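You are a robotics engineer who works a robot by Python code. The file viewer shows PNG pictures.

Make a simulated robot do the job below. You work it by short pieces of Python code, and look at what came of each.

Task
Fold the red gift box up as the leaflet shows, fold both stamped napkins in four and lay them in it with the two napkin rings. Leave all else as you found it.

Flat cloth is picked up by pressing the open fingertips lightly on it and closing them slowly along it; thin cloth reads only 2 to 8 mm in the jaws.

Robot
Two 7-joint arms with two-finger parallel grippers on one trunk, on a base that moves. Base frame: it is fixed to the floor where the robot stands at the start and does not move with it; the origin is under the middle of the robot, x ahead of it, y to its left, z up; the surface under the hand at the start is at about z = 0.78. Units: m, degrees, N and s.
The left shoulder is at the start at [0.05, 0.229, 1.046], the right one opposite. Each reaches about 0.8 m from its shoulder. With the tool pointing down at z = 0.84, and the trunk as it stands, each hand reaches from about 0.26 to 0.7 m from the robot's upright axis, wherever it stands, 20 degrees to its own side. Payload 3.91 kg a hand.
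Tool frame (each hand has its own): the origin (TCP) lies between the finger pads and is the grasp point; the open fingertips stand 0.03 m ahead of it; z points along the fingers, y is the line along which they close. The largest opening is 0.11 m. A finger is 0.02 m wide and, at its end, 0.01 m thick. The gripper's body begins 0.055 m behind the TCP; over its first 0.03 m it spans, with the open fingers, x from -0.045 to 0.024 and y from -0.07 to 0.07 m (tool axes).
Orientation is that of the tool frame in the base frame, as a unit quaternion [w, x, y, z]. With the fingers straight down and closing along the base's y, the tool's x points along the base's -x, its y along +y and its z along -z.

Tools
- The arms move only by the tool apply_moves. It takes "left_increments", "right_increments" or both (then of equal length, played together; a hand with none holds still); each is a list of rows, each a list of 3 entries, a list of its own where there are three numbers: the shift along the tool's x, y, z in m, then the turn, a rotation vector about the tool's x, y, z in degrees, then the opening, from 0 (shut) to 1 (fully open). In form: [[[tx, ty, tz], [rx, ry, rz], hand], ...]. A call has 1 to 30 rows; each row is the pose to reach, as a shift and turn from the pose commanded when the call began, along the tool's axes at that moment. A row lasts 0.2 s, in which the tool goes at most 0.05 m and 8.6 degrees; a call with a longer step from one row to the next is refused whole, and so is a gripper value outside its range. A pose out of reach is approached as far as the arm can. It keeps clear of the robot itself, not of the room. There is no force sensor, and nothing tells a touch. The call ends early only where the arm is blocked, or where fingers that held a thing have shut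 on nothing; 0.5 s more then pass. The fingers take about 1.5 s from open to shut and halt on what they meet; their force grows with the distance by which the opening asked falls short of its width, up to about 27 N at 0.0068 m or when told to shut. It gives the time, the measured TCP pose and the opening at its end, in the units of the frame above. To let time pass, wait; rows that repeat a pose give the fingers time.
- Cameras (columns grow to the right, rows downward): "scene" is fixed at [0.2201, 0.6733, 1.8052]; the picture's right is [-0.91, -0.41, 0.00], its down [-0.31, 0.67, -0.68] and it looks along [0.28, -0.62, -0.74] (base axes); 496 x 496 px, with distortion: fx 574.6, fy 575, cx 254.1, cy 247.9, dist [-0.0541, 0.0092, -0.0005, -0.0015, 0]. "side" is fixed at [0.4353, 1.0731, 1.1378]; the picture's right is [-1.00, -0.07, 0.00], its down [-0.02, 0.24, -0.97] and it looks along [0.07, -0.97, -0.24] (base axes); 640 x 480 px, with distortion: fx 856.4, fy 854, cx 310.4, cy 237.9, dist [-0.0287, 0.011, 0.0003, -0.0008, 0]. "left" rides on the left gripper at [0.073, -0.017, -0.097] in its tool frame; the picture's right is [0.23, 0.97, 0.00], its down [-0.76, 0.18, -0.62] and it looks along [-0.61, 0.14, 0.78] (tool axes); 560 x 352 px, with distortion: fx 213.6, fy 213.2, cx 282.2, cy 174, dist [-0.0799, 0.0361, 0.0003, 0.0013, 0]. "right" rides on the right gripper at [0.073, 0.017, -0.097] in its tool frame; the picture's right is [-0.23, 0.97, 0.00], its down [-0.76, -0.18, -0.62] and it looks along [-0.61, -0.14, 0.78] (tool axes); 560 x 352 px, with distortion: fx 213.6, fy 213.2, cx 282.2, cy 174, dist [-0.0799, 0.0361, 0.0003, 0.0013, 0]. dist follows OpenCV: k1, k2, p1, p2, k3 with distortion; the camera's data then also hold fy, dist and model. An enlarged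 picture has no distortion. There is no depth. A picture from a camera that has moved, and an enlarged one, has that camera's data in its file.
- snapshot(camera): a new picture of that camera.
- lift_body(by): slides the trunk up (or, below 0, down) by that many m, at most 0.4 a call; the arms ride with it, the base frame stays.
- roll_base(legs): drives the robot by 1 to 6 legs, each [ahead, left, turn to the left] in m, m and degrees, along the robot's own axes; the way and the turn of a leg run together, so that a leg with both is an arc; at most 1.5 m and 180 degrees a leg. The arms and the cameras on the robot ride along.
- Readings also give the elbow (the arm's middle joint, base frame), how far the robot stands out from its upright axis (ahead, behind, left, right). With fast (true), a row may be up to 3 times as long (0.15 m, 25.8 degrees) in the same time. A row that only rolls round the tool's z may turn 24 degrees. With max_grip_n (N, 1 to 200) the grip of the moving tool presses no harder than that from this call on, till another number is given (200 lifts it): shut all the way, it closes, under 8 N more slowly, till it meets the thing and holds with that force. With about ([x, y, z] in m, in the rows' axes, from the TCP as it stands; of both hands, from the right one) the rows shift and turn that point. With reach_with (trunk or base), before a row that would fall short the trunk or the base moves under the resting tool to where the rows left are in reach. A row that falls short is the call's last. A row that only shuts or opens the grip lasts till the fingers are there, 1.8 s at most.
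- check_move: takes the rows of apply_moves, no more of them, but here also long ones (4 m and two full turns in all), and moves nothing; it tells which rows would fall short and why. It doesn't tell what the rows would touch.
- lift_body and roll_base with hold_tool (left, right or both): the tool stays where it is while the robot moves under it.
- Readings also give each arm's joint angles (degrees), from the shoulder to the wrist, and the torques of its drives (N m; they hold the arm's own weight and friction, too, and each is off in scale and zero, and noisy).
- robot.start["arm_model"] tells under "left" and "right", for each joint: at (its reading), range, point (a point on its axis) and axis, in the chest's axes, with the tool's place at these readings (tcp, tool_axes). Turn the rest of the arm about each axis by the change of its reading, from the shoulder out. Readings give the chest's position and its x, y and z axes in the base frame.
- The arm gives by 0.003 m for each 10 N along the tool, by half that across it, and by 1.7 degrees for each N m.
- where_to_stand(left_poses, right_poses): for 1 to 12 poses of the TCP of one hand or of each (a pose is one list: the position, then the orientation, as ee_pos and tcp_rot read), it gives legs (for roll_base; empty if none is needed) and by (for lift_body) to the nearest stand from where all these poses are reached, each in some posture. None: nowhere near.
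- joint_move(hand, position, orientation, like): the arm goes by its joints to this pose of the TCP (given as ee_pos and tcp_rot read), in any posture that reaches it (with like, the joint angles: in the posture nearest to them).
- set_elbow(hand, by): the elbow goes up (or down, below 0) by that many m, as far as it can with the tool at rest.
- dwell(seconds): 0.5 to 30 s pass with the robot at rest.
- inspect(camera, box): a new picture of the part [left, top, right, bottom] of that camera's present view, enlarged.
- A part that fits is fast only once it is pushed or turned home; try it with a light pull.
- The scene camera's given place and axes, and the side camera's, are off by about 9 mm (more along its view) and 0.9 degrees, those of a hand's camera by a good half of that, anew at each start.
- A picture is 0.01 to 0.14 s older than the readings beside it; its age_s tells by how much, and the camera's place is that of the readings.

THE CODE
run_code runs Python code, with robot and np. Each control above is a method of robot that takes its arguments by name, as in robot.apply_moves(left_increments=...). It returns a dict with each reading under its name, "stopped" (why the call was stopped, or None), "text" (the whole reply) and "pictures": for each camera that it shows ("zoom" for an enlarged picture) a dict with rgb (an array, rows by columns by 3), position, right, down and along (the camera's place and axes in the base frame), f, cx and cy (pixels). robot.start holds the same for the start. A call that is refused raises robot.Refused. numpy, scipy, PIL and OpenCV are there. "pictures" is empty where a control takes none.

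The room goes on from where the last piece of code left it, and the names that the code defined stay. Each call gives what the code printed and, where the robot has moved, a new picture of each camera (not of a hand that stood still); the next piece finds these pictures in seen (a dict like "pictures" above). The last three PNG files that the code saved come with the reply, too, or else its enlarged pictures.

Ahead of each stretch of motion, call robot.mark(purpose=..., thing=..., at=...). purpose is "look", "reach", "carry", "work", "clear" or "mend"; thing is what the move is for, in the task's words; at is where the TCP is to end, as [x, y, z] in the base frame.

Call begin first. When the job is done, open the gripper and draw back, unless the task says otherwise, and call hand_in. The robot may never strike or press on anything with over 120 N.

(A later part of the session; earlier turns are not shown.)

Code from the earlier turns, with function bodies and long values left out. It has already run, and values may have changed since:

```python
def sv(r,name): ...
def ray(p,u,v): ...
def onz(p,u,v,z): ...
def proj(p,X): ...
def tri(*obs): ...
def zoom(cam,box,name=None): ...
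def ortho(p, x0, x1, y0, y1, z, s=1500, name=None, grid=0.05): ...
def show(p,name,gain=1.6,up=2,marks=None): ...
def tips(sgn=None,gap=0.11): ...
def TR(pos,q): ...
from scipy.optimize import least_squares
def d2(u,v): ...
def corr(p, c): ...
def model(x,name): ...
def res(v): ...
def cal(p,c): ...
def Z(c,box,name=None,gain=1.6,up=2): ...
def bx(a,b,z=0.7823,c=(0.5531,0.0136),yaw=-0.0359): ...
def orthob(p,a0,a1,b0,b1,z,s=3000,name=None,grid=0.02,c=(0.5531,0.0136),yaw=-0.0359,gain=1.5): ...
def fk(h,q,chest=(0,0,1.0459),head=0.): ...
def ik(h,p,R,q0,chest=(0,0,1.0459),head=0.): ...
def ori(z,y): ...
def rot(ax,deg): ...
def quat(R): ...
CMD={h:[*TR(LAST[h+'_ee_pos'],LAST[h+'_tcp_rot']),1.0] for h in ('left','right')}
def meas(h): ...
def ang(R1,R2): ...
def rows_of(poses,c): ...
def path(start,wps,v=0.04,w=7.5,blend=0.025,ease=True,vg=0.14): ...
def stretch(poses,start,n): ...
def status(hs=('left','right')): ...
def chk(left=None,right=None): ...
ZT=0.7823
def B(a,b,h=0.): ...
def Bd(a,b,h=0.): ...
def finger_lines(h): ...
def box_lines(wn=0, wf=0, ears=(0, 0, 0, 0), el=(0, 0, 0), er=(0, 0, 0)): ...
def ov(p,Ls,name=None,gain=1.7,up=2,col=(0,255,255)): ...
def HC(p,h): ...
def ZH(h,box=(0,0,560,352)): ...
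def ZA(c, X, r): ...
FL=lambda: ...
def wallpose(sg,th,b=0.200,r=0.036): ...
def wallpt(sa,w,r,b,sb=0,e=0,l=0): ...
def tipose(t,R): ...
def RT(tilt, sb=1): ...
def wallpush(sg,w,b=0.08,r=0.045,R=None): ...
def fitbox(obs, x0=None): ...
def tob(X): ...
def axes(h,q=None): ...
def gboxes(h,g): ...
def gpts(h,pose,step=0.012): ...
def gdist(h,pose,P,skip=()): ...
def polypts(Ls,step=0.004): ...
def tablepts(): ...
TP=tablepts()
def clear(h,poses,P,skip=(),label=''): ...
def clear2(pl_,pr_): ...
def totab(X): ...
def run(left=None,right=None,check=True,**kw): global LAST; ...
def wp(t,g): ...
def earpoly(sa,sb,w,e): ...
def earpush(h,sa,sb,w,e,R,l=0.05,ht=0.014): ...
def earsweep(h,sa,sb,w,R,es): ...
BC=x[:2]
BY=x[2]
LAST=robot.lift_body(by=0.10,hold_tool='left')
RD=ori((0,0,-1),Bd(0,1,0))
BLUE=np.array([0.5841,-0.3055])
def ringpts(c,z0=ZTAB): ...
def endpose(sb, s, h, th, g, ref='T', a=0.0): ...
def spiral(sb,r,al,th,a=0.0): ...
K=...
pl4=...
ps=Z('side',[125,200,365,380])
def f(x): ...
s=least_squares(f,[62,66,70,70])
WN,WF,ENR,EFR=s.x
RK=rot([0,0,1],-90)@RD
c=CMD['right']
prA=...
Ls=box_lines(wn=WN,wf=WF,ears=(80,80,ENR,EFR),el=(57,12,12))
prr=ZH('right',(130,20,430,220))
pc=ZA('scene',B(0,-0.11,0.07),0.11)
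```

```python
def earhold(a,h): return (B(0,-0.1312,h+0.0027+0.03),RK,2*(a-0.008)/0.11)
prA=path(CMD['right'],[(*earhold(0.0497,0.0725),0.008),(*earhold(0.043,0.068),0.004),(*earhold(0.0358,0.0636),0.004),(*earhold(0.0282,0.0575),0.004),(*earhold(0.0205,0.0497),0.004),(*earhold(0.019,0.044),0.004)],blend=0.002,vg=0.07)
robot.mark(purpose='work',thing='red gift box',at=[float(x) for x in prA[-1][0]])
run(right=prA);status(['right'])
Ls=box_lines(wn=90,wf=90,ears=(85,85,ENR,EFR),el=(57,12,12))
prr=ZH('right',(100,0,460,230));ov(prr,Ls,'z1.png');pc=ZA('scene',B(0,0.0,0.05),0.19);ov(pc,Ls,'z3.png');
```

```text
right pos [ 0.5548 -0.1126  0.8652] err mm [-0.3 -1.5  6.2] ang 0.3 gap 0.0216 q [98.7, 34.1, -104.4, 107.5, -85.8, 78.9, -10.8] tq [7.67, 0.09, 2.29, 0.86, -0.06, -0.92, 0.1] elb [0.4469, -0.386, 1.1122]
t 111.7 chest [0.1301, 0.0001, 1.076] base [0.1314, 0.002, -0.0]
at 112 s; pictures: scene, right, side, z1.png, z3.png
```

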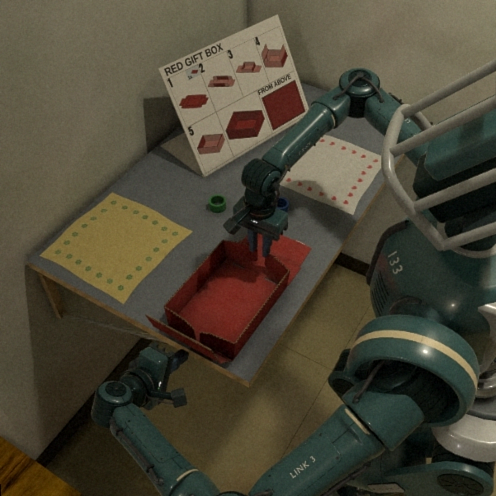

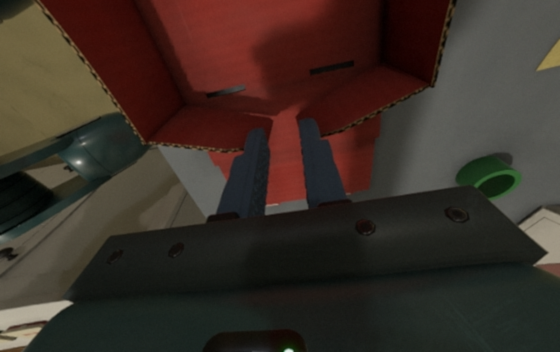

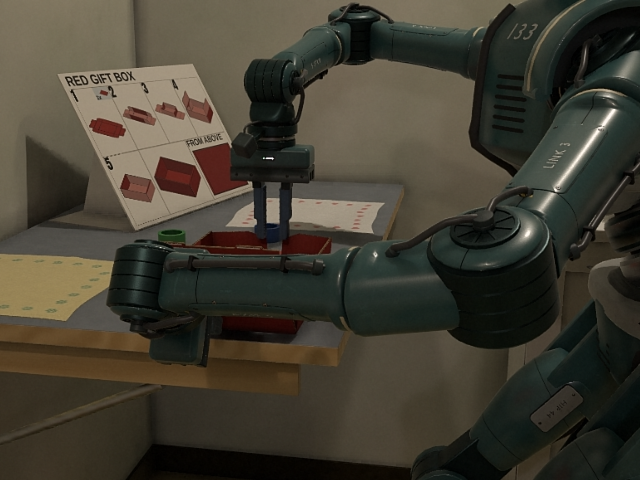

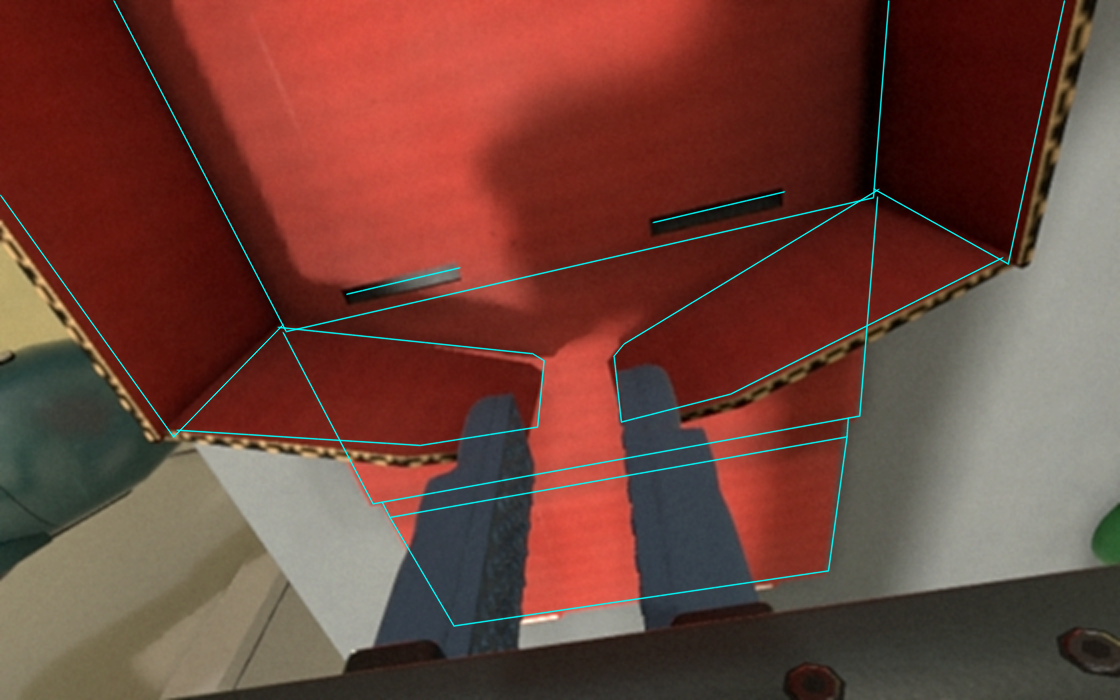

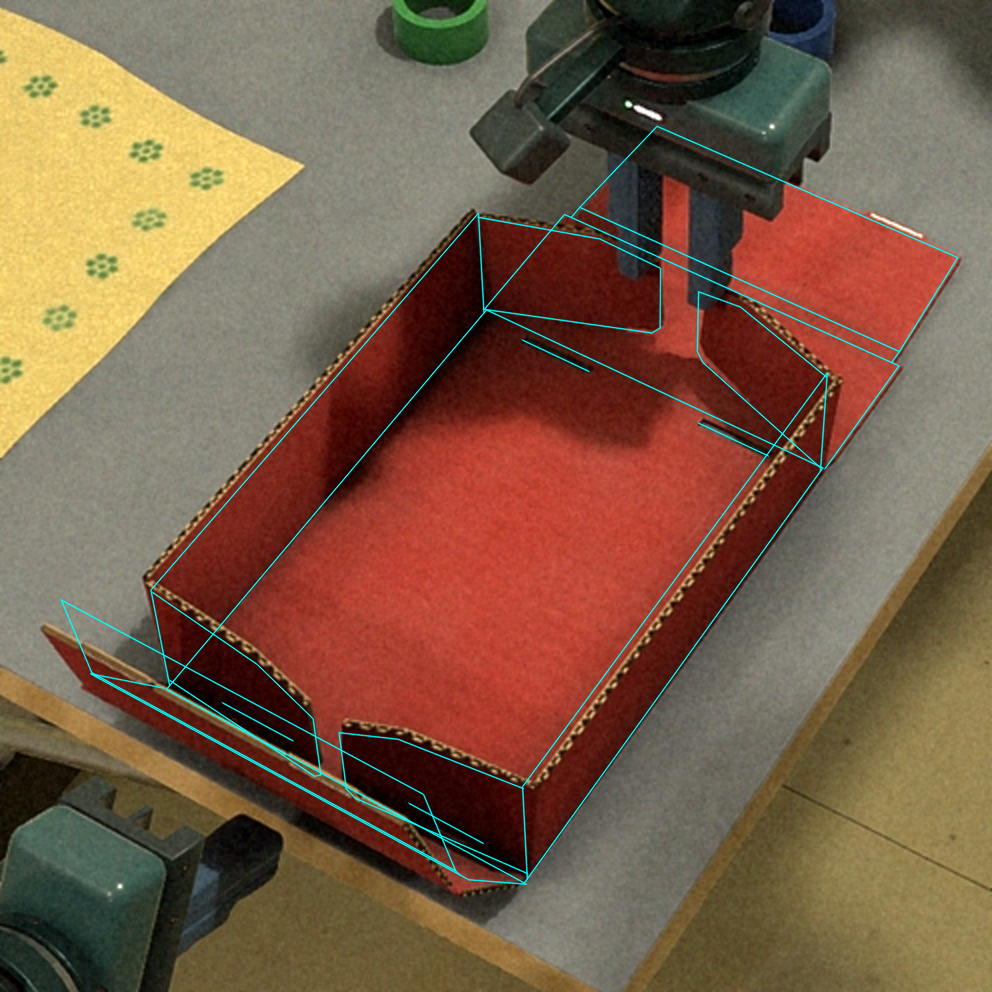

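```python
pl2=path(CMD['left'],[(*spiral(1,r,al,30),0.012) for r,al in ((0.054,50),(0.054,65),(0.054,78),(0.054,88))],blend=0.004)
robot.mark(purpose='work',thing='red gift box',at=[float(x) for x in pl2[-1][0]])
run(left=pl2);status()
Ls=box_lines(wn=88,wf=88,ears=(90,90,ENR,EFR),el=(90,10,10))
prr=ZH('right',(100,0,460,230));ov(prr,Ls,'z1.png');pc=ZA('scene',B(0,0.0,0.05),0.19);ov(pc,Ls,'z3.png');
```

```text
left pos [0.5897 0.1653 0.842 ] err mm [-0.2  0.8 -0.2] ang 0.3 gap 0.0 q [52.3, 53.1, -61.7, 89.0, 127.6, -67.5, 9.2] tq [16.12, 2.56, 7.53, 2.62, 0.99, 0.04, 0.08] elb [0.344, 0.467, 0.9619]
right pos [ 0.5549 -0.1132  0.8648] err mm [-0.2 -2.1  5.8] ang 0.3 gap 0.0216 q [98.7, 34.1, -104.5, 107.5, -85.9, 79.0, -10.8] tq [7.46, -1.61, 3.25, 0.7, -0.02, -1.42, 0.16] elb [0.4469, -0.386, 1.1122]
t 113.3 chest [0.1302, 0.0001, 1.0762] base [0.1315, 0.002, -0.0]
at 113 s; pictures: scene, left, side, z1.png, z3.png
```

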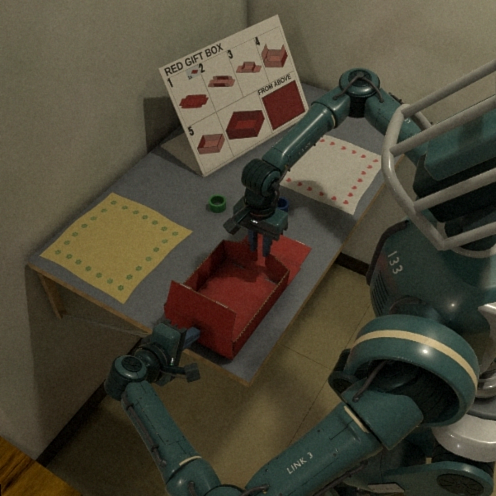

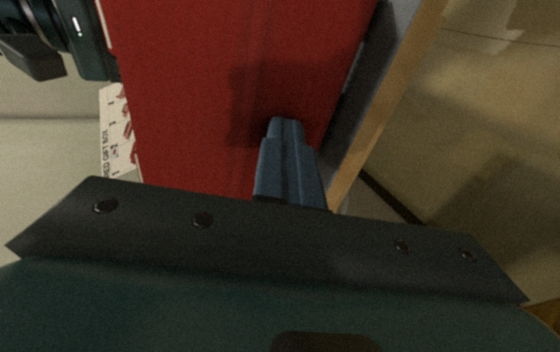

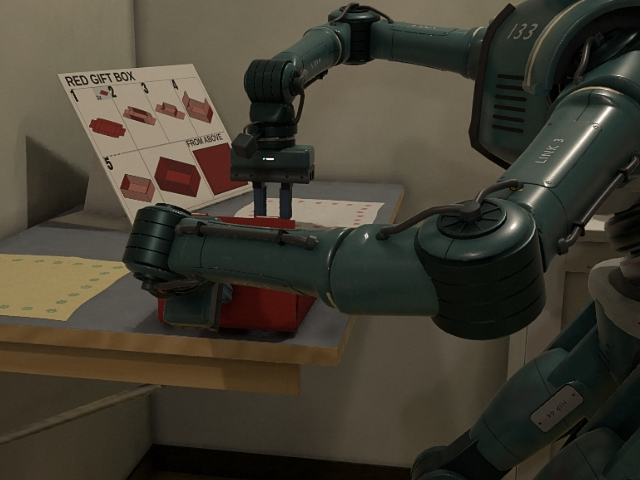

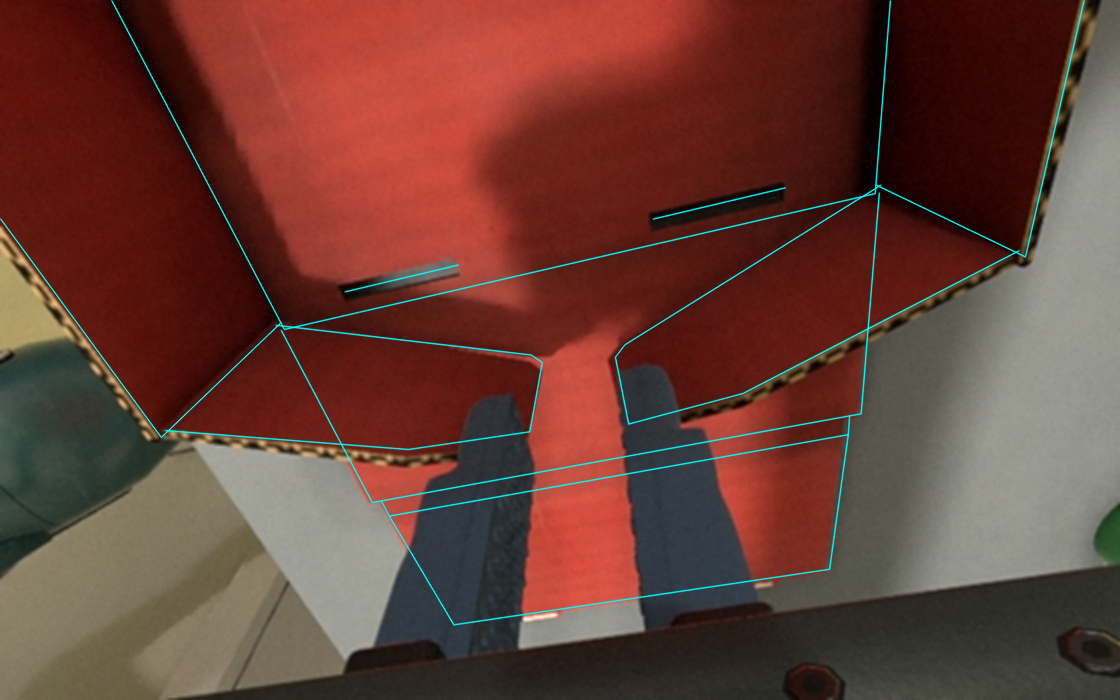

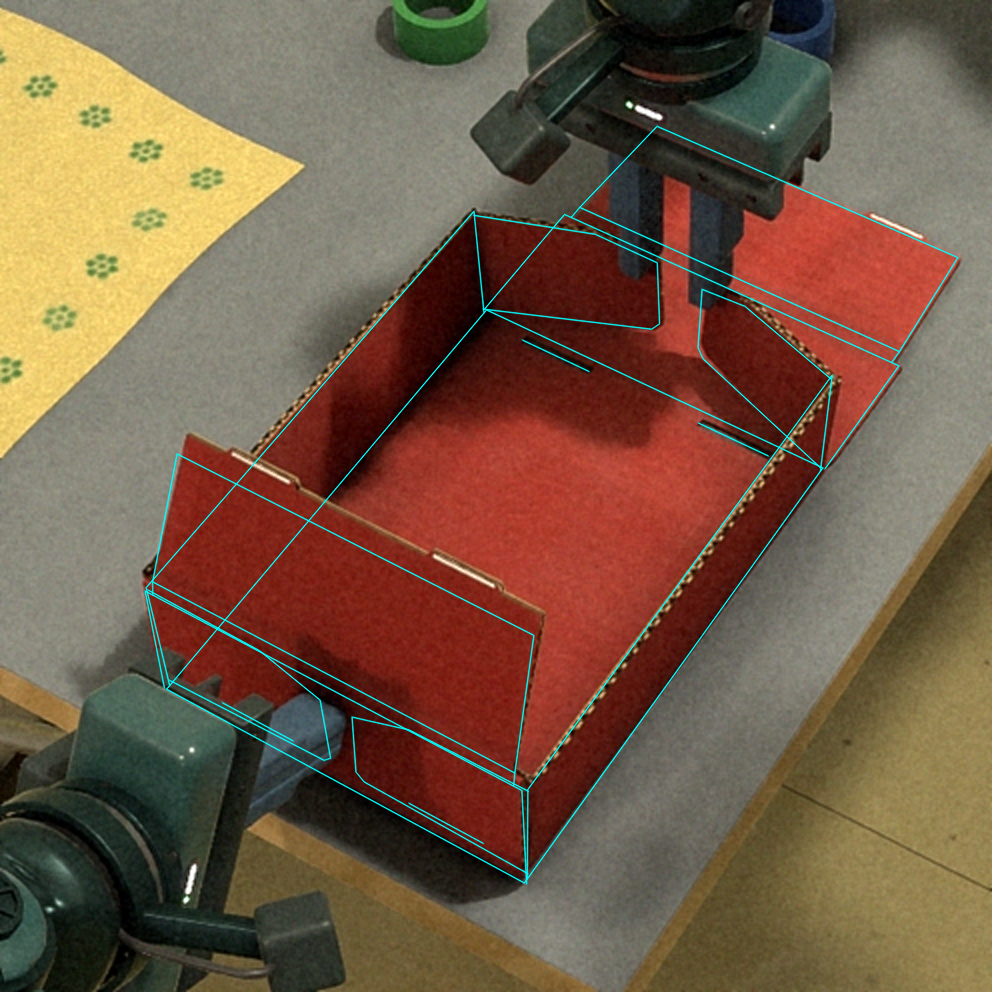

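```python
K=[(-0.012,0.044,26,0.02),(-0.004,0.046,32,0.054),(-0.002,0.046,50,0.056),(-0.002,0.044,70,0.053),(-0.002,0.042,90,0.044),(-0.002,0.030,90,0.032),(-0.002,0.024,90,0.018)]
pl3=path(CMD['left'],[(*endpose(1,*k,'F2'),0.008) for k in K[:4]],blend=0.003,w=5,vg=0.07)
robot.mark(purpose='work',thing='red gift box',at=[float(x) for x in pl3[-1][0]])
run(left=pl3);status()
Ls=box_lines(wn=88,wf=88,ears=(90,90,ENR,EFR),el=(90,50,47))
ps=Z('side',[125,200,365,380]);ov(ps,[],'z1.png',gain=2.0);pl=ZH('left');ov(pl,Ls,'z2.png');pc=ZA('scene',B(-0.03,0.09,0.05),0.11);ov(pc,Ls,'z3.png');
```

```text
left pos [0.5839 0.1235 0.8625] err mm [-0.2  4.9 -1.1] ang 0.2 gap 0.0511 q [75.6, 43.2, -77.7, 101.9, 93.1, -79.2, 49.3] tq [18.54, -3.22, 9.03, 2.62, 1.33, 1.9, 0.07] elb [0.413, 0.428, 1.0211]
right pos [ 0.5566 -0.1118  0.866 ] err mm [ 1.5 -0.7  7. ] ang 1.0 gap 0.0212 q [98.9, 33.8, -104.6, 107.6, -86.5, 79.1, -9.9] tq [6.69, -0.83, 1.83, 2.38, 0.82, -1.01, 0.04] elb [0.4469, -0.3849, 1.1131]
t 117.3 chest [0.1303, 0.0007, 1.0767] base [0.1315, 0.002, -0.0]
at 117 s; pictures: scene, left, side, z1.png, z2.png, z3.png
```

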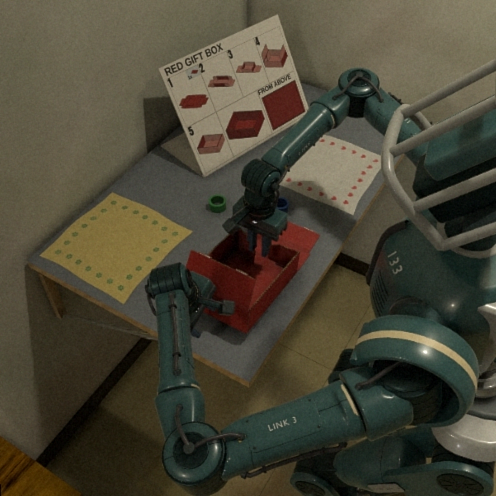

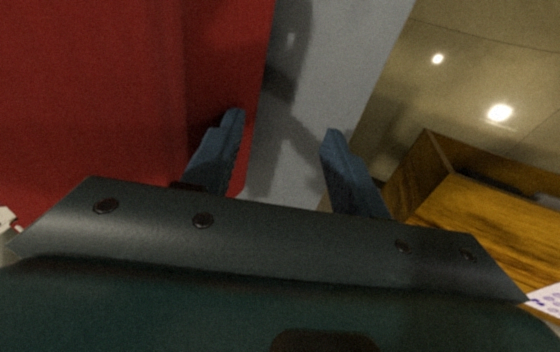

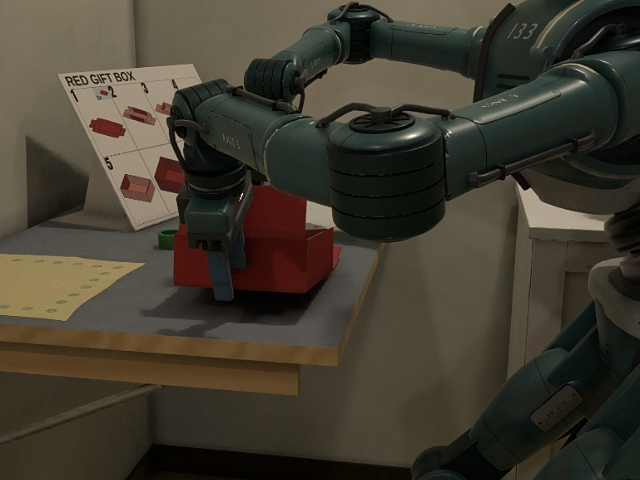

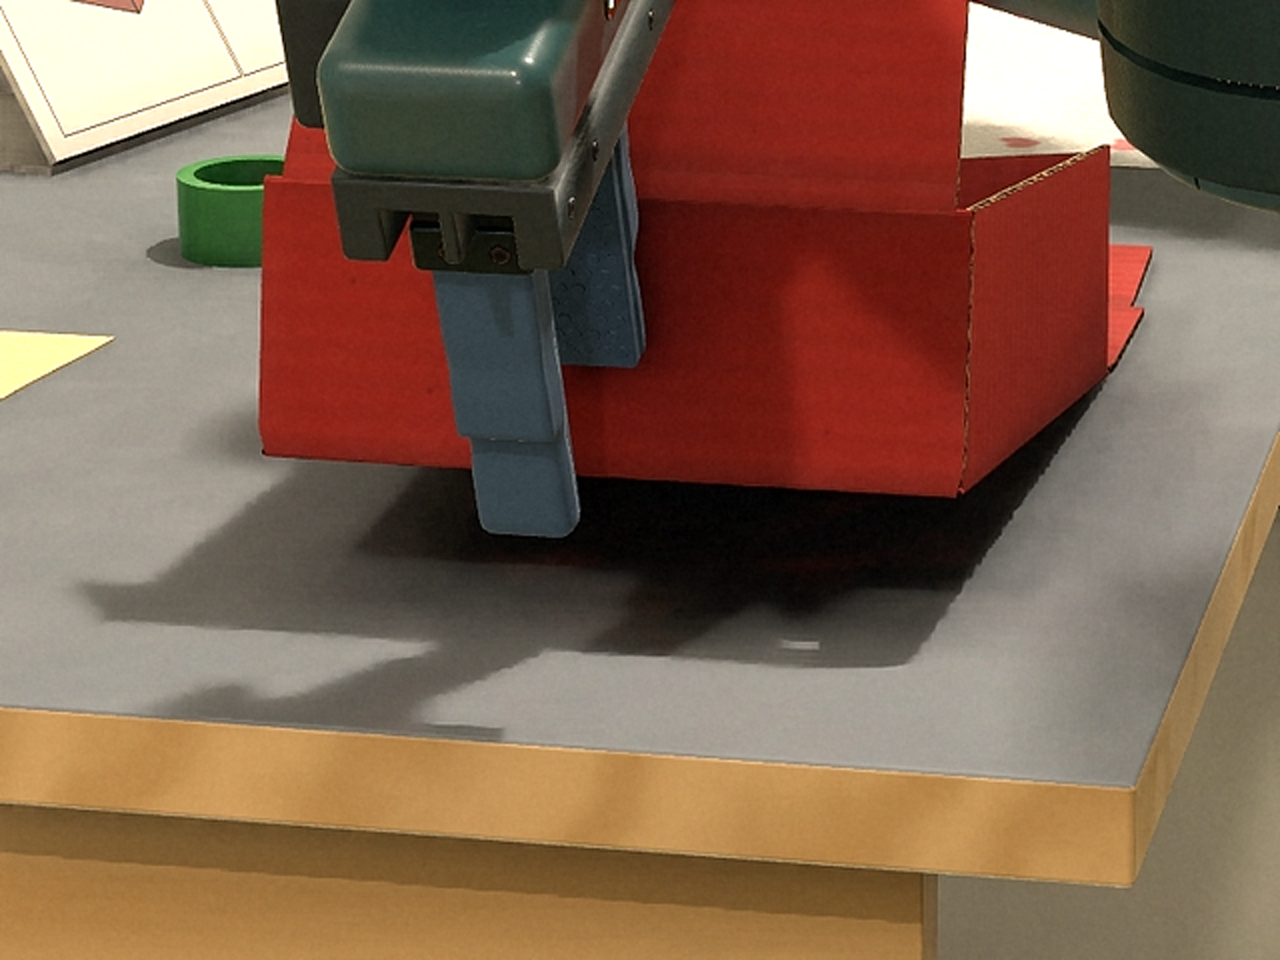

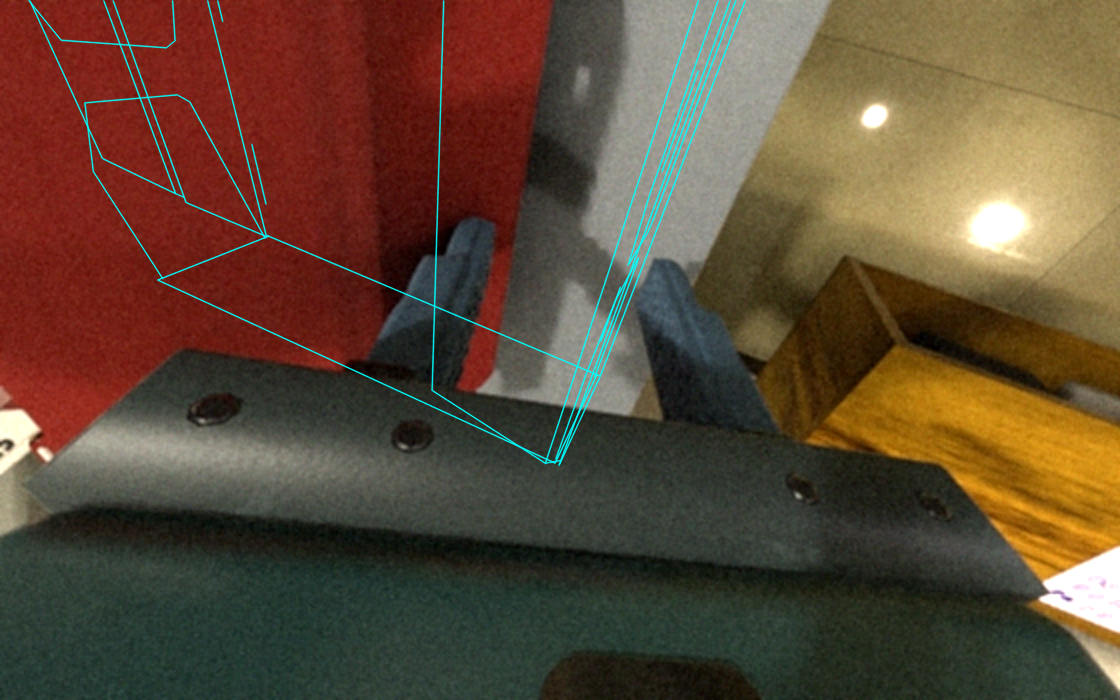

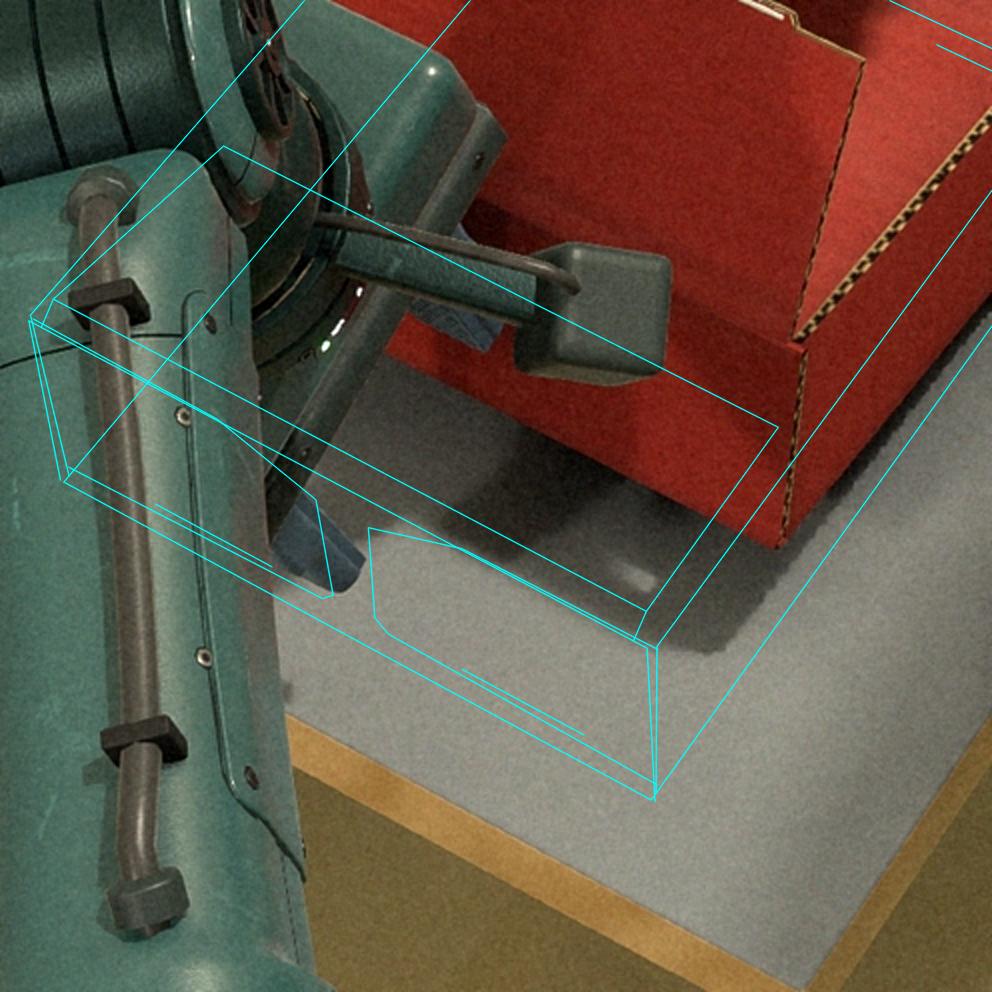

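```python
prr=ZH('right');ov(prr,[],'z1.png',gain=2.0);pc=Z('scene',[175,195,335,355]);ov(pc,[],'z2.png',gain=2.0);ps=Z('side',[160,150,380,315]);ov(ps,[],'z3.png',gain=2.0);
```

```text
at 117 s; pictures: z1.png, z2.png, z3.png
```

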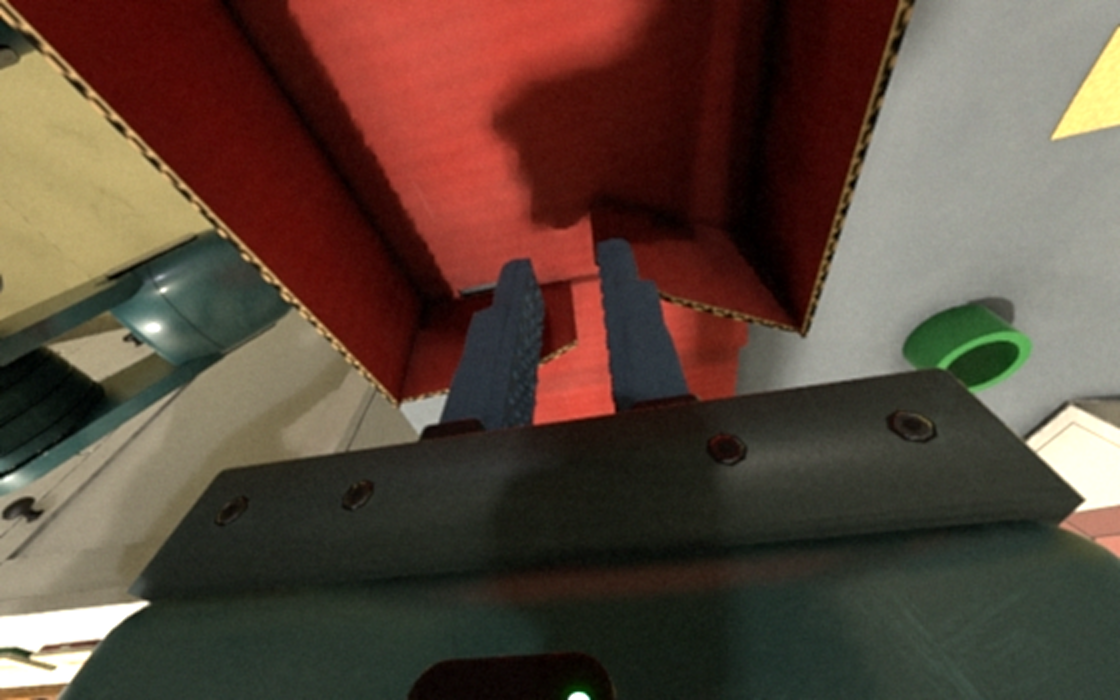

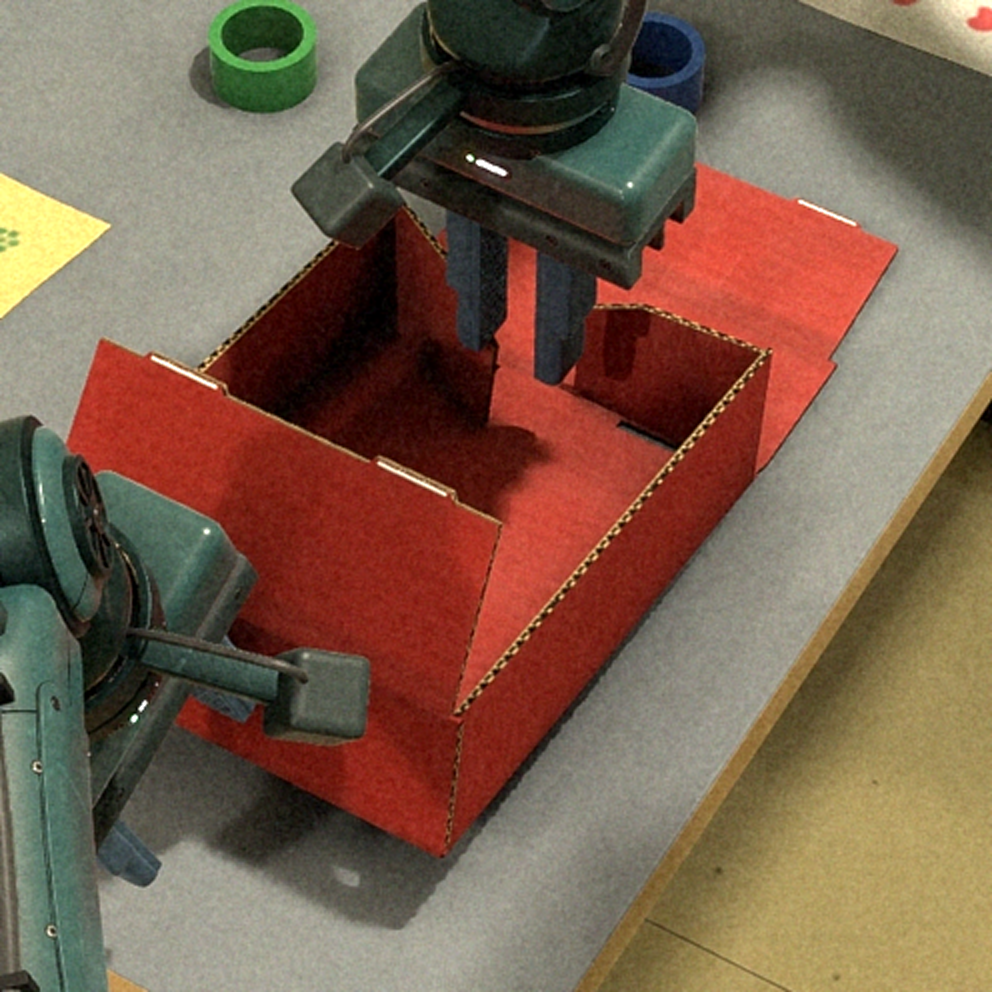

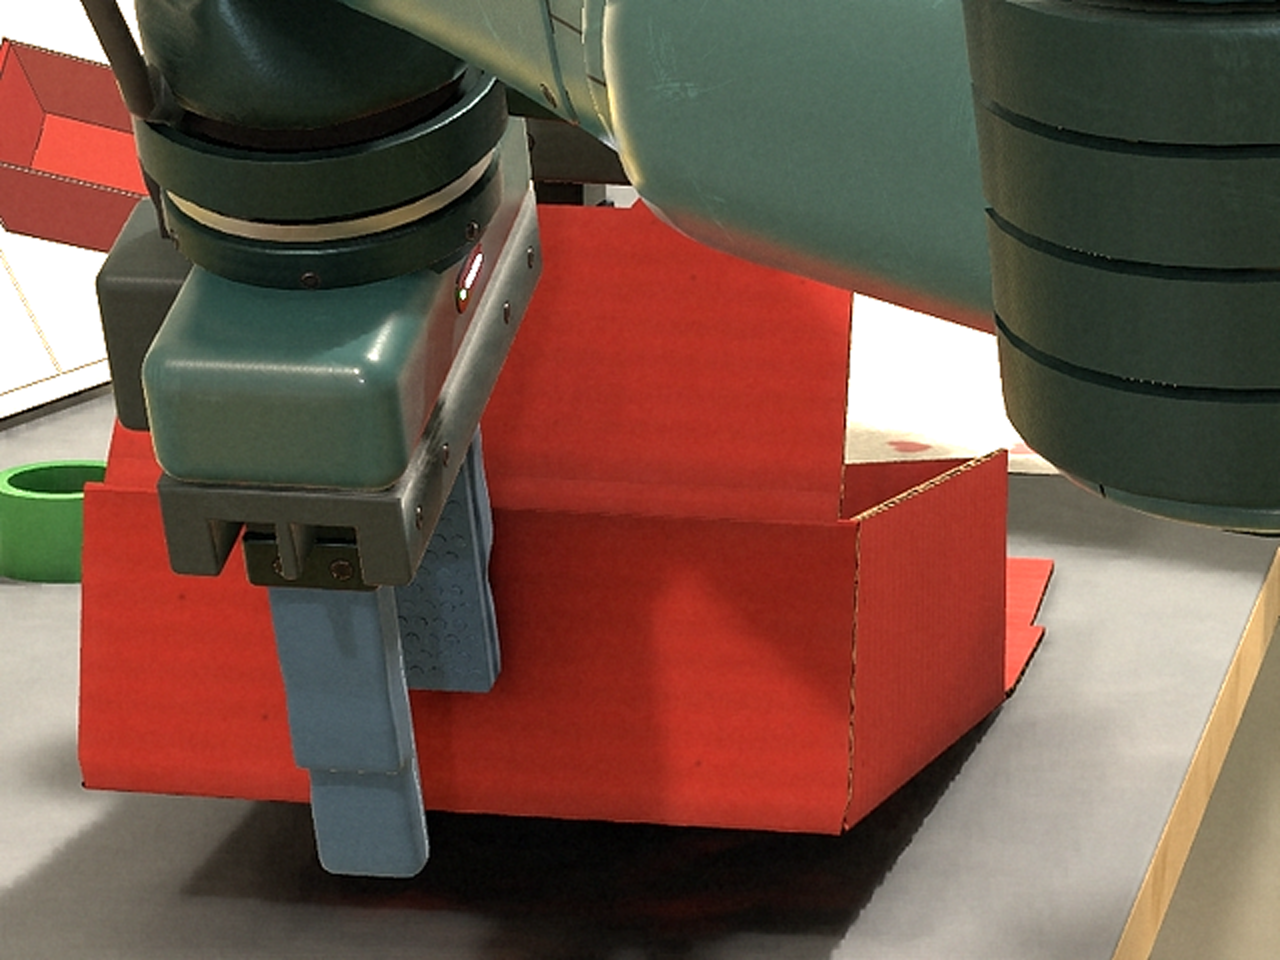

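```python
def tb(x,a,b,h):
    t=x[3];db=b+0.113;return bx(a,-0.113+db*np.cos(t)-h*np.sin(t),ZT+db*np.sin(t)+h*np.cos(t),x[:2],x[2])
ob=[(ps,(-.083,.114,-.002),845,832),(ps,(.083,.114,-.002),82,786),(ps,(-.083,.114,.063),858,521),(ps,(.083,.114,.063),84,483),(ps,(-.082,-.111,.062),1005,450),(pc,(-.083,.114,-.002),445,856),(pc,(-.083,.114,.063),461,713),(pc,(-.082,-.111,.062),771,351)]
def f(x): return np.concatenate([proj(p,tb(x,*q))[0]-d2(u,w) for p,q,u,w in ob]+[proj(pc,bx(-.076,-.244,ZT,x[:2],x[2]))[0]-d2(897,244)])
s=least_squares(f,[*BC,BY,0.15]);xs=s.x;print(xs[:2],np.degrees(xs[2:]),s.fun.round(1))
print('shift in box frame',tob(np.r_[xs[:2],ZT]))
pL_,RL_=meas('left');g=LAST['left_finger_gap'];F1=pL_+RL_@[0,-(g/2+0.009),0.029];print('F1',tob(F1))
BC=xs[:2].copy();BY=xs[2];print('F1 new frame',tob(F1),'R tips',[tob(meas('right')[0]+meas('right')[1]@[0,s_*0.016,0.03]) for s_ in(-1,1)])
q=tob(F1);db=q[1]+0.113;t=xs[3];print('contact in box: b,h',-0.113+db*np.cos(t)+q[2]*np.sin(t),-db*np.sin(t)+q[2]*np.cos(t))
print('flap tip to blue ring',tob(np.r_[BLUE,ZT]))
```

```text
[ 0.5655 -0.0311] [-6.6093  9.2013] [ 0.5 -0.5 -1.1 -0.2 -1.  -0.8  0.6 -0.5  1.  -2.1 -0.1  0.2 -0.5  4.
  1.4 -2.4 -0.9 -0.9]
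shift in box frame [ 0.0003 -0.0505  0.    ]
F1 [-0.0008  0.0628  0.0647]
F1 new frame [0.0001 0.1134 0.0647] R tips [array([-0.0152, -0.0812,  0.0535]), array([ 0.0168, -0.0817,  0.0539])]
contact in box: b,h 0.12080416351554131 0.02762554360610469
flap tip to blue ring [ 0.0501 -0.2704  0.    ]
at 117 s; pictures: none, as the robot has not moved
```

```python
keys=[(-0.005,0.048,68,0.04,0.008),(-0.0105,0.031,62,0.02,0.008),(-0.035,0.036,48,0.02,0.015),(-0.07,0.07,30,0.045,0.02),(-0.062,0.104,21,0.058,0.02)]
plA=path(CMD['left'],[(*endpose(1,*k[:4],'F1o'),k[4]) for k in keys],blend=0.004,w=6,vg=0.1)
c=CMD['right']
prA=[tuple(c)]*9+path(c,[(c[0]+[0,0,0.012],None,0.3,0.005),(c[0]+Bd(0,-0.008,0.036),None,0.55,0.008),(B(0,-0.13,0.122),rot([0,0,1],-90)@ori((0,0,-1),Bd(0,1,0)),0.62,0.015)],blend=0.005)
clear('left',plA,TP,label='table');print(len(plA),len(prA),[tob(p[0]+0.03*p[1][:,2]).round(3) for p in plA[6:10]])
robot.mark(purpose='mend',thing='red gift box',at=[float(x) for x in plA[-1][0]])
run(left=plA,right=prA);status()
Ls=box_lines(wn=76,wf=76,ears=(85,85,75,75),el=(57,12,12))
prr=ZH('right',(100,0,460,230));ov(prr,Ls,'z1.png');pc=ZA('scene',B(0,-0.03,0.05),0.22);ov(pc,Ls,'z3.png');pl=ZH('left');ov(pl,Ls,'z2.png');
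```

```text
table min 12.2 mm row 6 / 13 tip+ at [-0.009  0.174 -0.002]
13 19 [array([-0.   ,  0.157,  0.023]), array([-0.   ,  0.167,  0.026]), array([0.   , 0.179, 0.032]), array([0.   , 0.191, 0.038])]
left pos [0.5896 0.1844 0.861 ] err mm [-0.8  0.3 -0.6] ang 0.3 gap 0.0587 q [49.8, 55.2, -58.9, 86.3, 138.1, -70.3, 2.2] tq [15.46, 3.49, 7.61, 2.2, 0.86, 0.09, 0.13] elb [0.3329, 0.4739, 0.96]
right pos [ 0.5505 -0.1605  0.9046] err mm [-0.  -0.2  0.3] ang 0.2 gap 0.0677 q [102.8, 43.3, -102.0, 111.6, -82.5, 83.8, -16.5] tq [11.72, 0.31, 5.49, 0.52, 0.06, 0.04, 0.11] elb [0.4157, -0.4269, 1.1251]
t 122.2 chest [0.1308, 0.0002, 1.0761] base [0.1315, 0.002, -0.0]
at 122 s; pictures: scene, right, left, side, z1.png, z3.png, z2.png
```

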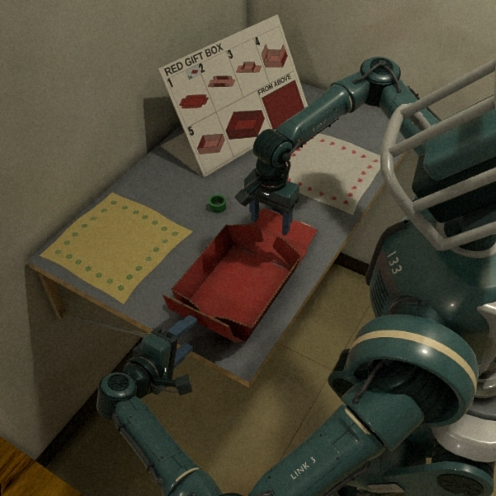

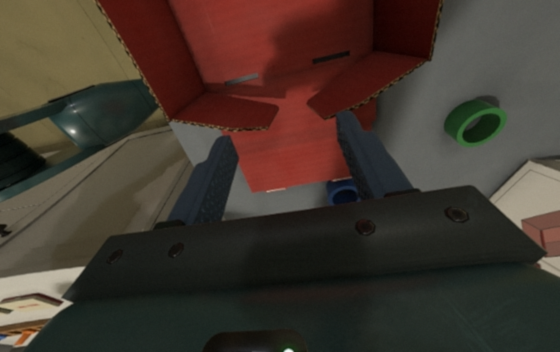

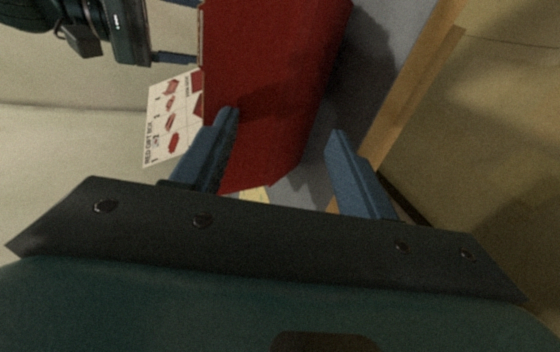

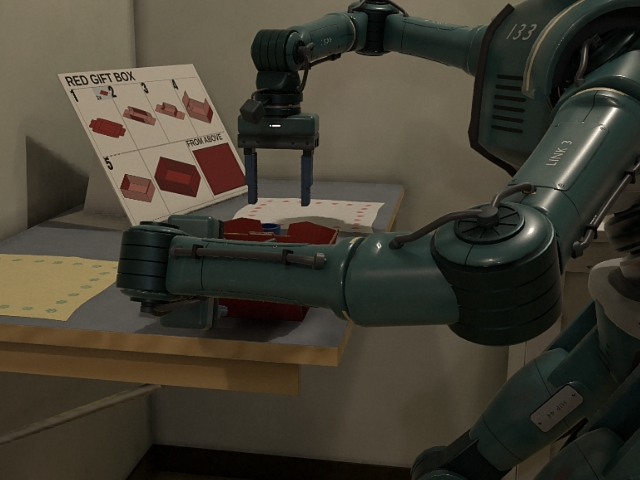

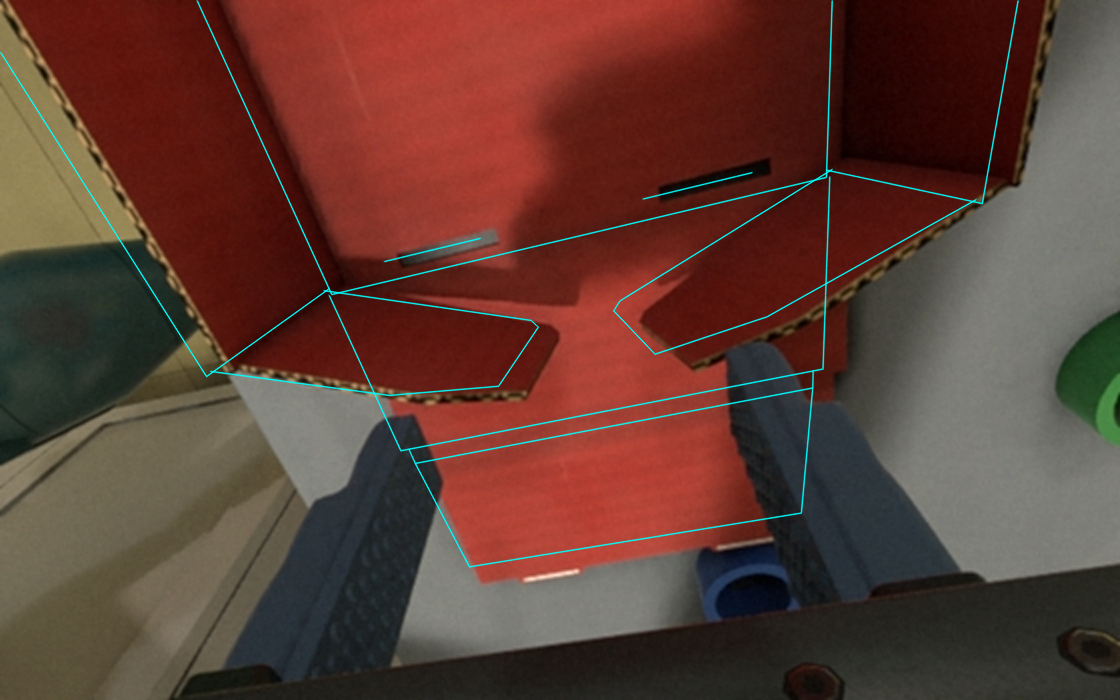

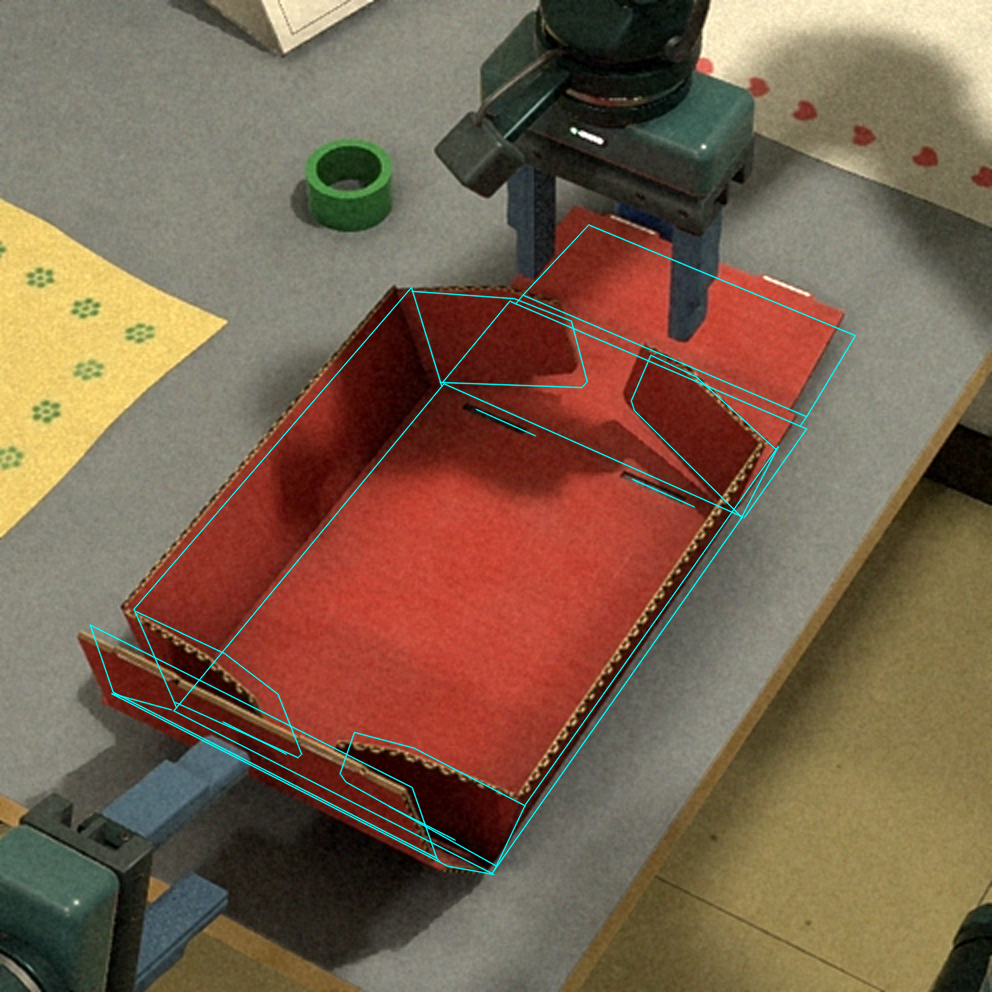

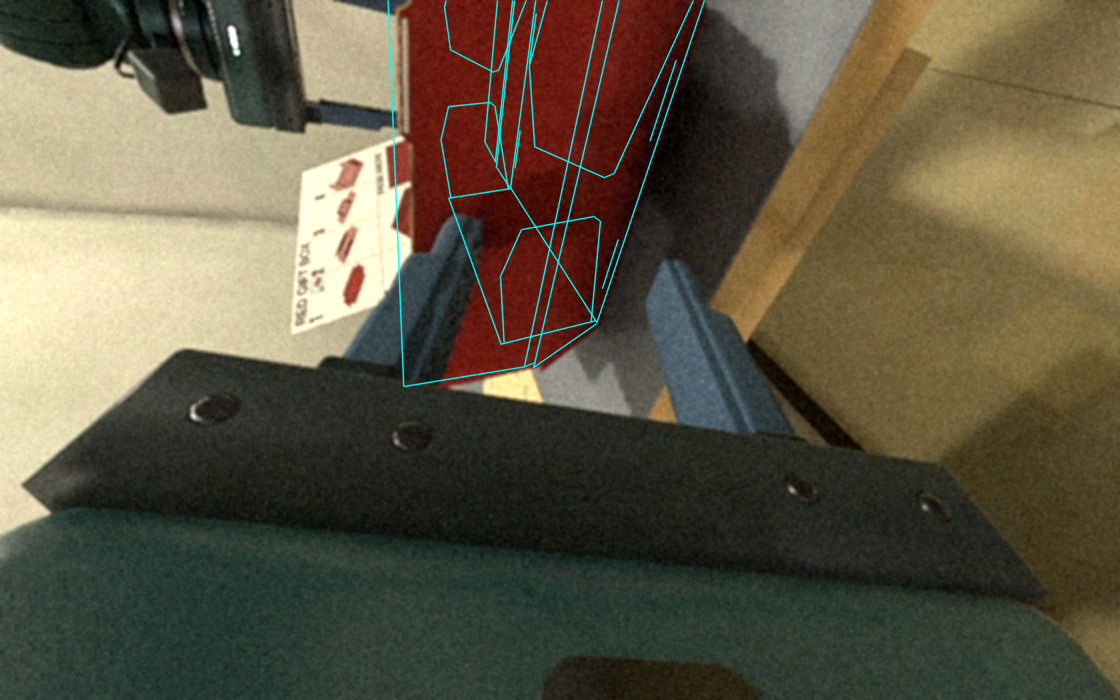

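```python
x=fitbox([(prr,(-.060,-.1068,0),399,260),(prr,(-.0265,-.1068,0),496,237),(prr,(.0265,-.1068,0),659,193),(prr,(.060,-.1068,0),770,165),(prr,(-.076,-.244,0),481,583),(pc,(-.076,-.244,0),844,314),(pc,(.076,-.244,0),575,207),(pc,(.060,-.1068,0),464,407),(pc,(-.0265,-.1068,0),622,474),(pc,(-.083,.113,-.001),492,873)])
BC=x[:2];BY=x[2]
def flappt(sb,E,a,k,fr=1.0):
    o=np.array([0,sb*.113,-0.0012]);t=0
    for i,(e,l) in enumerate(zip(E,(.064,.007,.060))):
        t+=np.radians(e);o=o+l*(fr if i==k else 1)*np.array([0,sb*np.cos(t),np.sin(t)])
        if i==k: return B(a,o[1],o[2])
def f(x):
    return np.r_[proj(prr,wallpt(-1,x[0],.063,-.111))[0]-d2(226,371),proj(prr,wallpt(-1,x[0],.045,0,-1,x[2],.0765))[0]-d2(526,395),proj(pc,wallpt(-1,x[0],.045,0,-1,x[2],.0765))[0]-d2(643,346),proj(pc,wallpt(-1,x[0],.063,.111))[0]-d2(519,796),
     proj(prr,wallpt(1,x[1],.063,-.111))[0]-d2(1017,185),proj(pc,wallpt(1,x[1],.063,.111))[0]-d2(124,607),proj(prr,wallpt(1,x[1],.045,0,-1,x[3],.0765))[0]-d2(693,366),
     proj(pc,flappt(1,(x[4],x[5],x[5]),.076,2))[0]-d2(80,633),proj(pc,flappt(1,(x[4],x[5],x[5]),-.076,2))[0]-d2(405,789),proj(pc,flappt(1,(x[4],x[5],x[5]),.083,0))[0]-d2(102,701),proj(pc,flappt(1,(x[4],x[5],x[5]),-.083,0))[0]-d2(440,870)]
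s=least_squares(f,[76,76,75,75,57,12]);print(s.x,s.fun.round(1));WN,WF,ENR,EFR,AL,BE=s.x
for w,e in ((WN,ENR),(WF,EFR),(88,71)):
    print(round(w),[tob(wallpt(1,w,np.interp(l,[.051,.0765],[.058,.045]),0,-1,e,l)).round(4) for l in (.051,.058,.065,.0765)])
pL_,RL_=meas('left');g=LAST['left_finger_gap'];print('F1o',tob(pL_+RL_@[0,-(g/2+0.009),0.029]),'panel',tob(flappt(1,(AL,BE,BE),0,2,0.75)),tob(flappt(1,(AL,BE,BE),0,2,1)))
print('R',tob(meas('right')[0]))
```

```text
box [ 0.5687 -0.033 ] yaw -5.5 res mm [ 1.1  1.9  0.7  1.1  0.4  1.5  0.   1.2  3.  -7.  -0.5  5.6 -0.2  6.
  1.1 -1.5  0.9 -1.2  1.3 -1.9]
[76.6487 73.3818 72.6211 72.0745 53.4477 13.6928] [ 4.7  5.1 -0.9 -0.3  0.7  0.2  3.1  0.6  0.2  2.6  1.   0.6  1.1 -0.6
  2.5  1.4  2.8  2.1  2.3  1.1  3.2  0.1]
77 [array([ 0.048 , -0.1257,  0.0665]), array([ 0.0407, -0.1278,  0.0645]), array([ 0.0334, -0.1299,  0.0626]), array([ 0.0214, -0.1333,  0.0594])]
73 [array([ 0.0521, -0.1262,  0.0683]), array([ 0.0447, -0.1284,  0.0667]), array([ 0.0373, -0.1305,  0.0652]), array([ 0.0251, -0.134 ,  0.0627])]
88 [array([ 0.0358, -0.1271,  0.0584]), array([ 0.0291, -0.1294,  0.0551]), array([ 0.0224, -0.1317,  0.0518]), array([ 0.0113, -0.1354,  0.0463])]
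F1o [-0.0008  0.1777  0.1042] panel [0.     0.161  0.1011] [-0.      0.1634  0.1159]
R [-0.0059 -0.1286  0.1223]
at 122 s; pictures: none, as the robot has not moved
```

```python
x=fitbox([(prr,(-.060,-.1068,0),399,260),(prr,(-.0265,-.1068,0),496,237),(prr,(.0265,-.1068,0),659,193),(prr,(.060,-.1068,0),770,165),(pc,(.060,-.1068,0),464,407),(pc,(-.0265,-.1068,0),622,474),(pc,(-.083,.113,-.001),492,873),(pc,(-.082,-.111,-.001),740,511)])
BC=x[:2];BY=x[2]
s=least_squares(f,[76,76,75,75,57,12]);print(s.x,s.fun.round(1));WN,WF,ENR,EFR,AL,BE=s.x
X,e=tri((prr,*d2(481,583)),(pc,*d2(844,314)));print('flap tip',tob(X),e)
print('F1o',tob(pL_+RL_@[0,-(g/2+0.009),0.029]),'panel',tob(flappt(1,(AL,BE,BE),0,2,0.75)),tob(flappt(1,(AL,BE,BE),0,2,1)))
print('R',tob(meas('right')[0]))
```

```text
box [ 0.5684 -0.0317] yaw -5.53 res mm [ 0.1  0.6 -0.2 -0.2 -0.3  0.2 -0.5 -0.1  0.9 -0.4  0.7 -0.2  0.9 -0.7
 -3.7  1.3]
[77.4822 73.4443 71.2206 70.9387 54.4865 13.1447] [ 3.7  2.8 -0.9 -0.4  1.1  0.7  1.7  1.5 -0.5 -0.2  0.5  1.9  0.9 -0.5
  2.5  1.4  2.9  2.2  2.3  1.1  3.3  0.2]
flap tip [-0.0763 -0.2428  0.0116] [0.0004940433777082826, 0.0004940433777082979]
F1o [-0.0005  0.1764  0.1042] panel [0.     0.1601 0.1018] [0.     0.1625 0.1166]
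R [-0.0054 -0.13    0.1223]
at 122 s; pictures: none, as the robot has not moved
```

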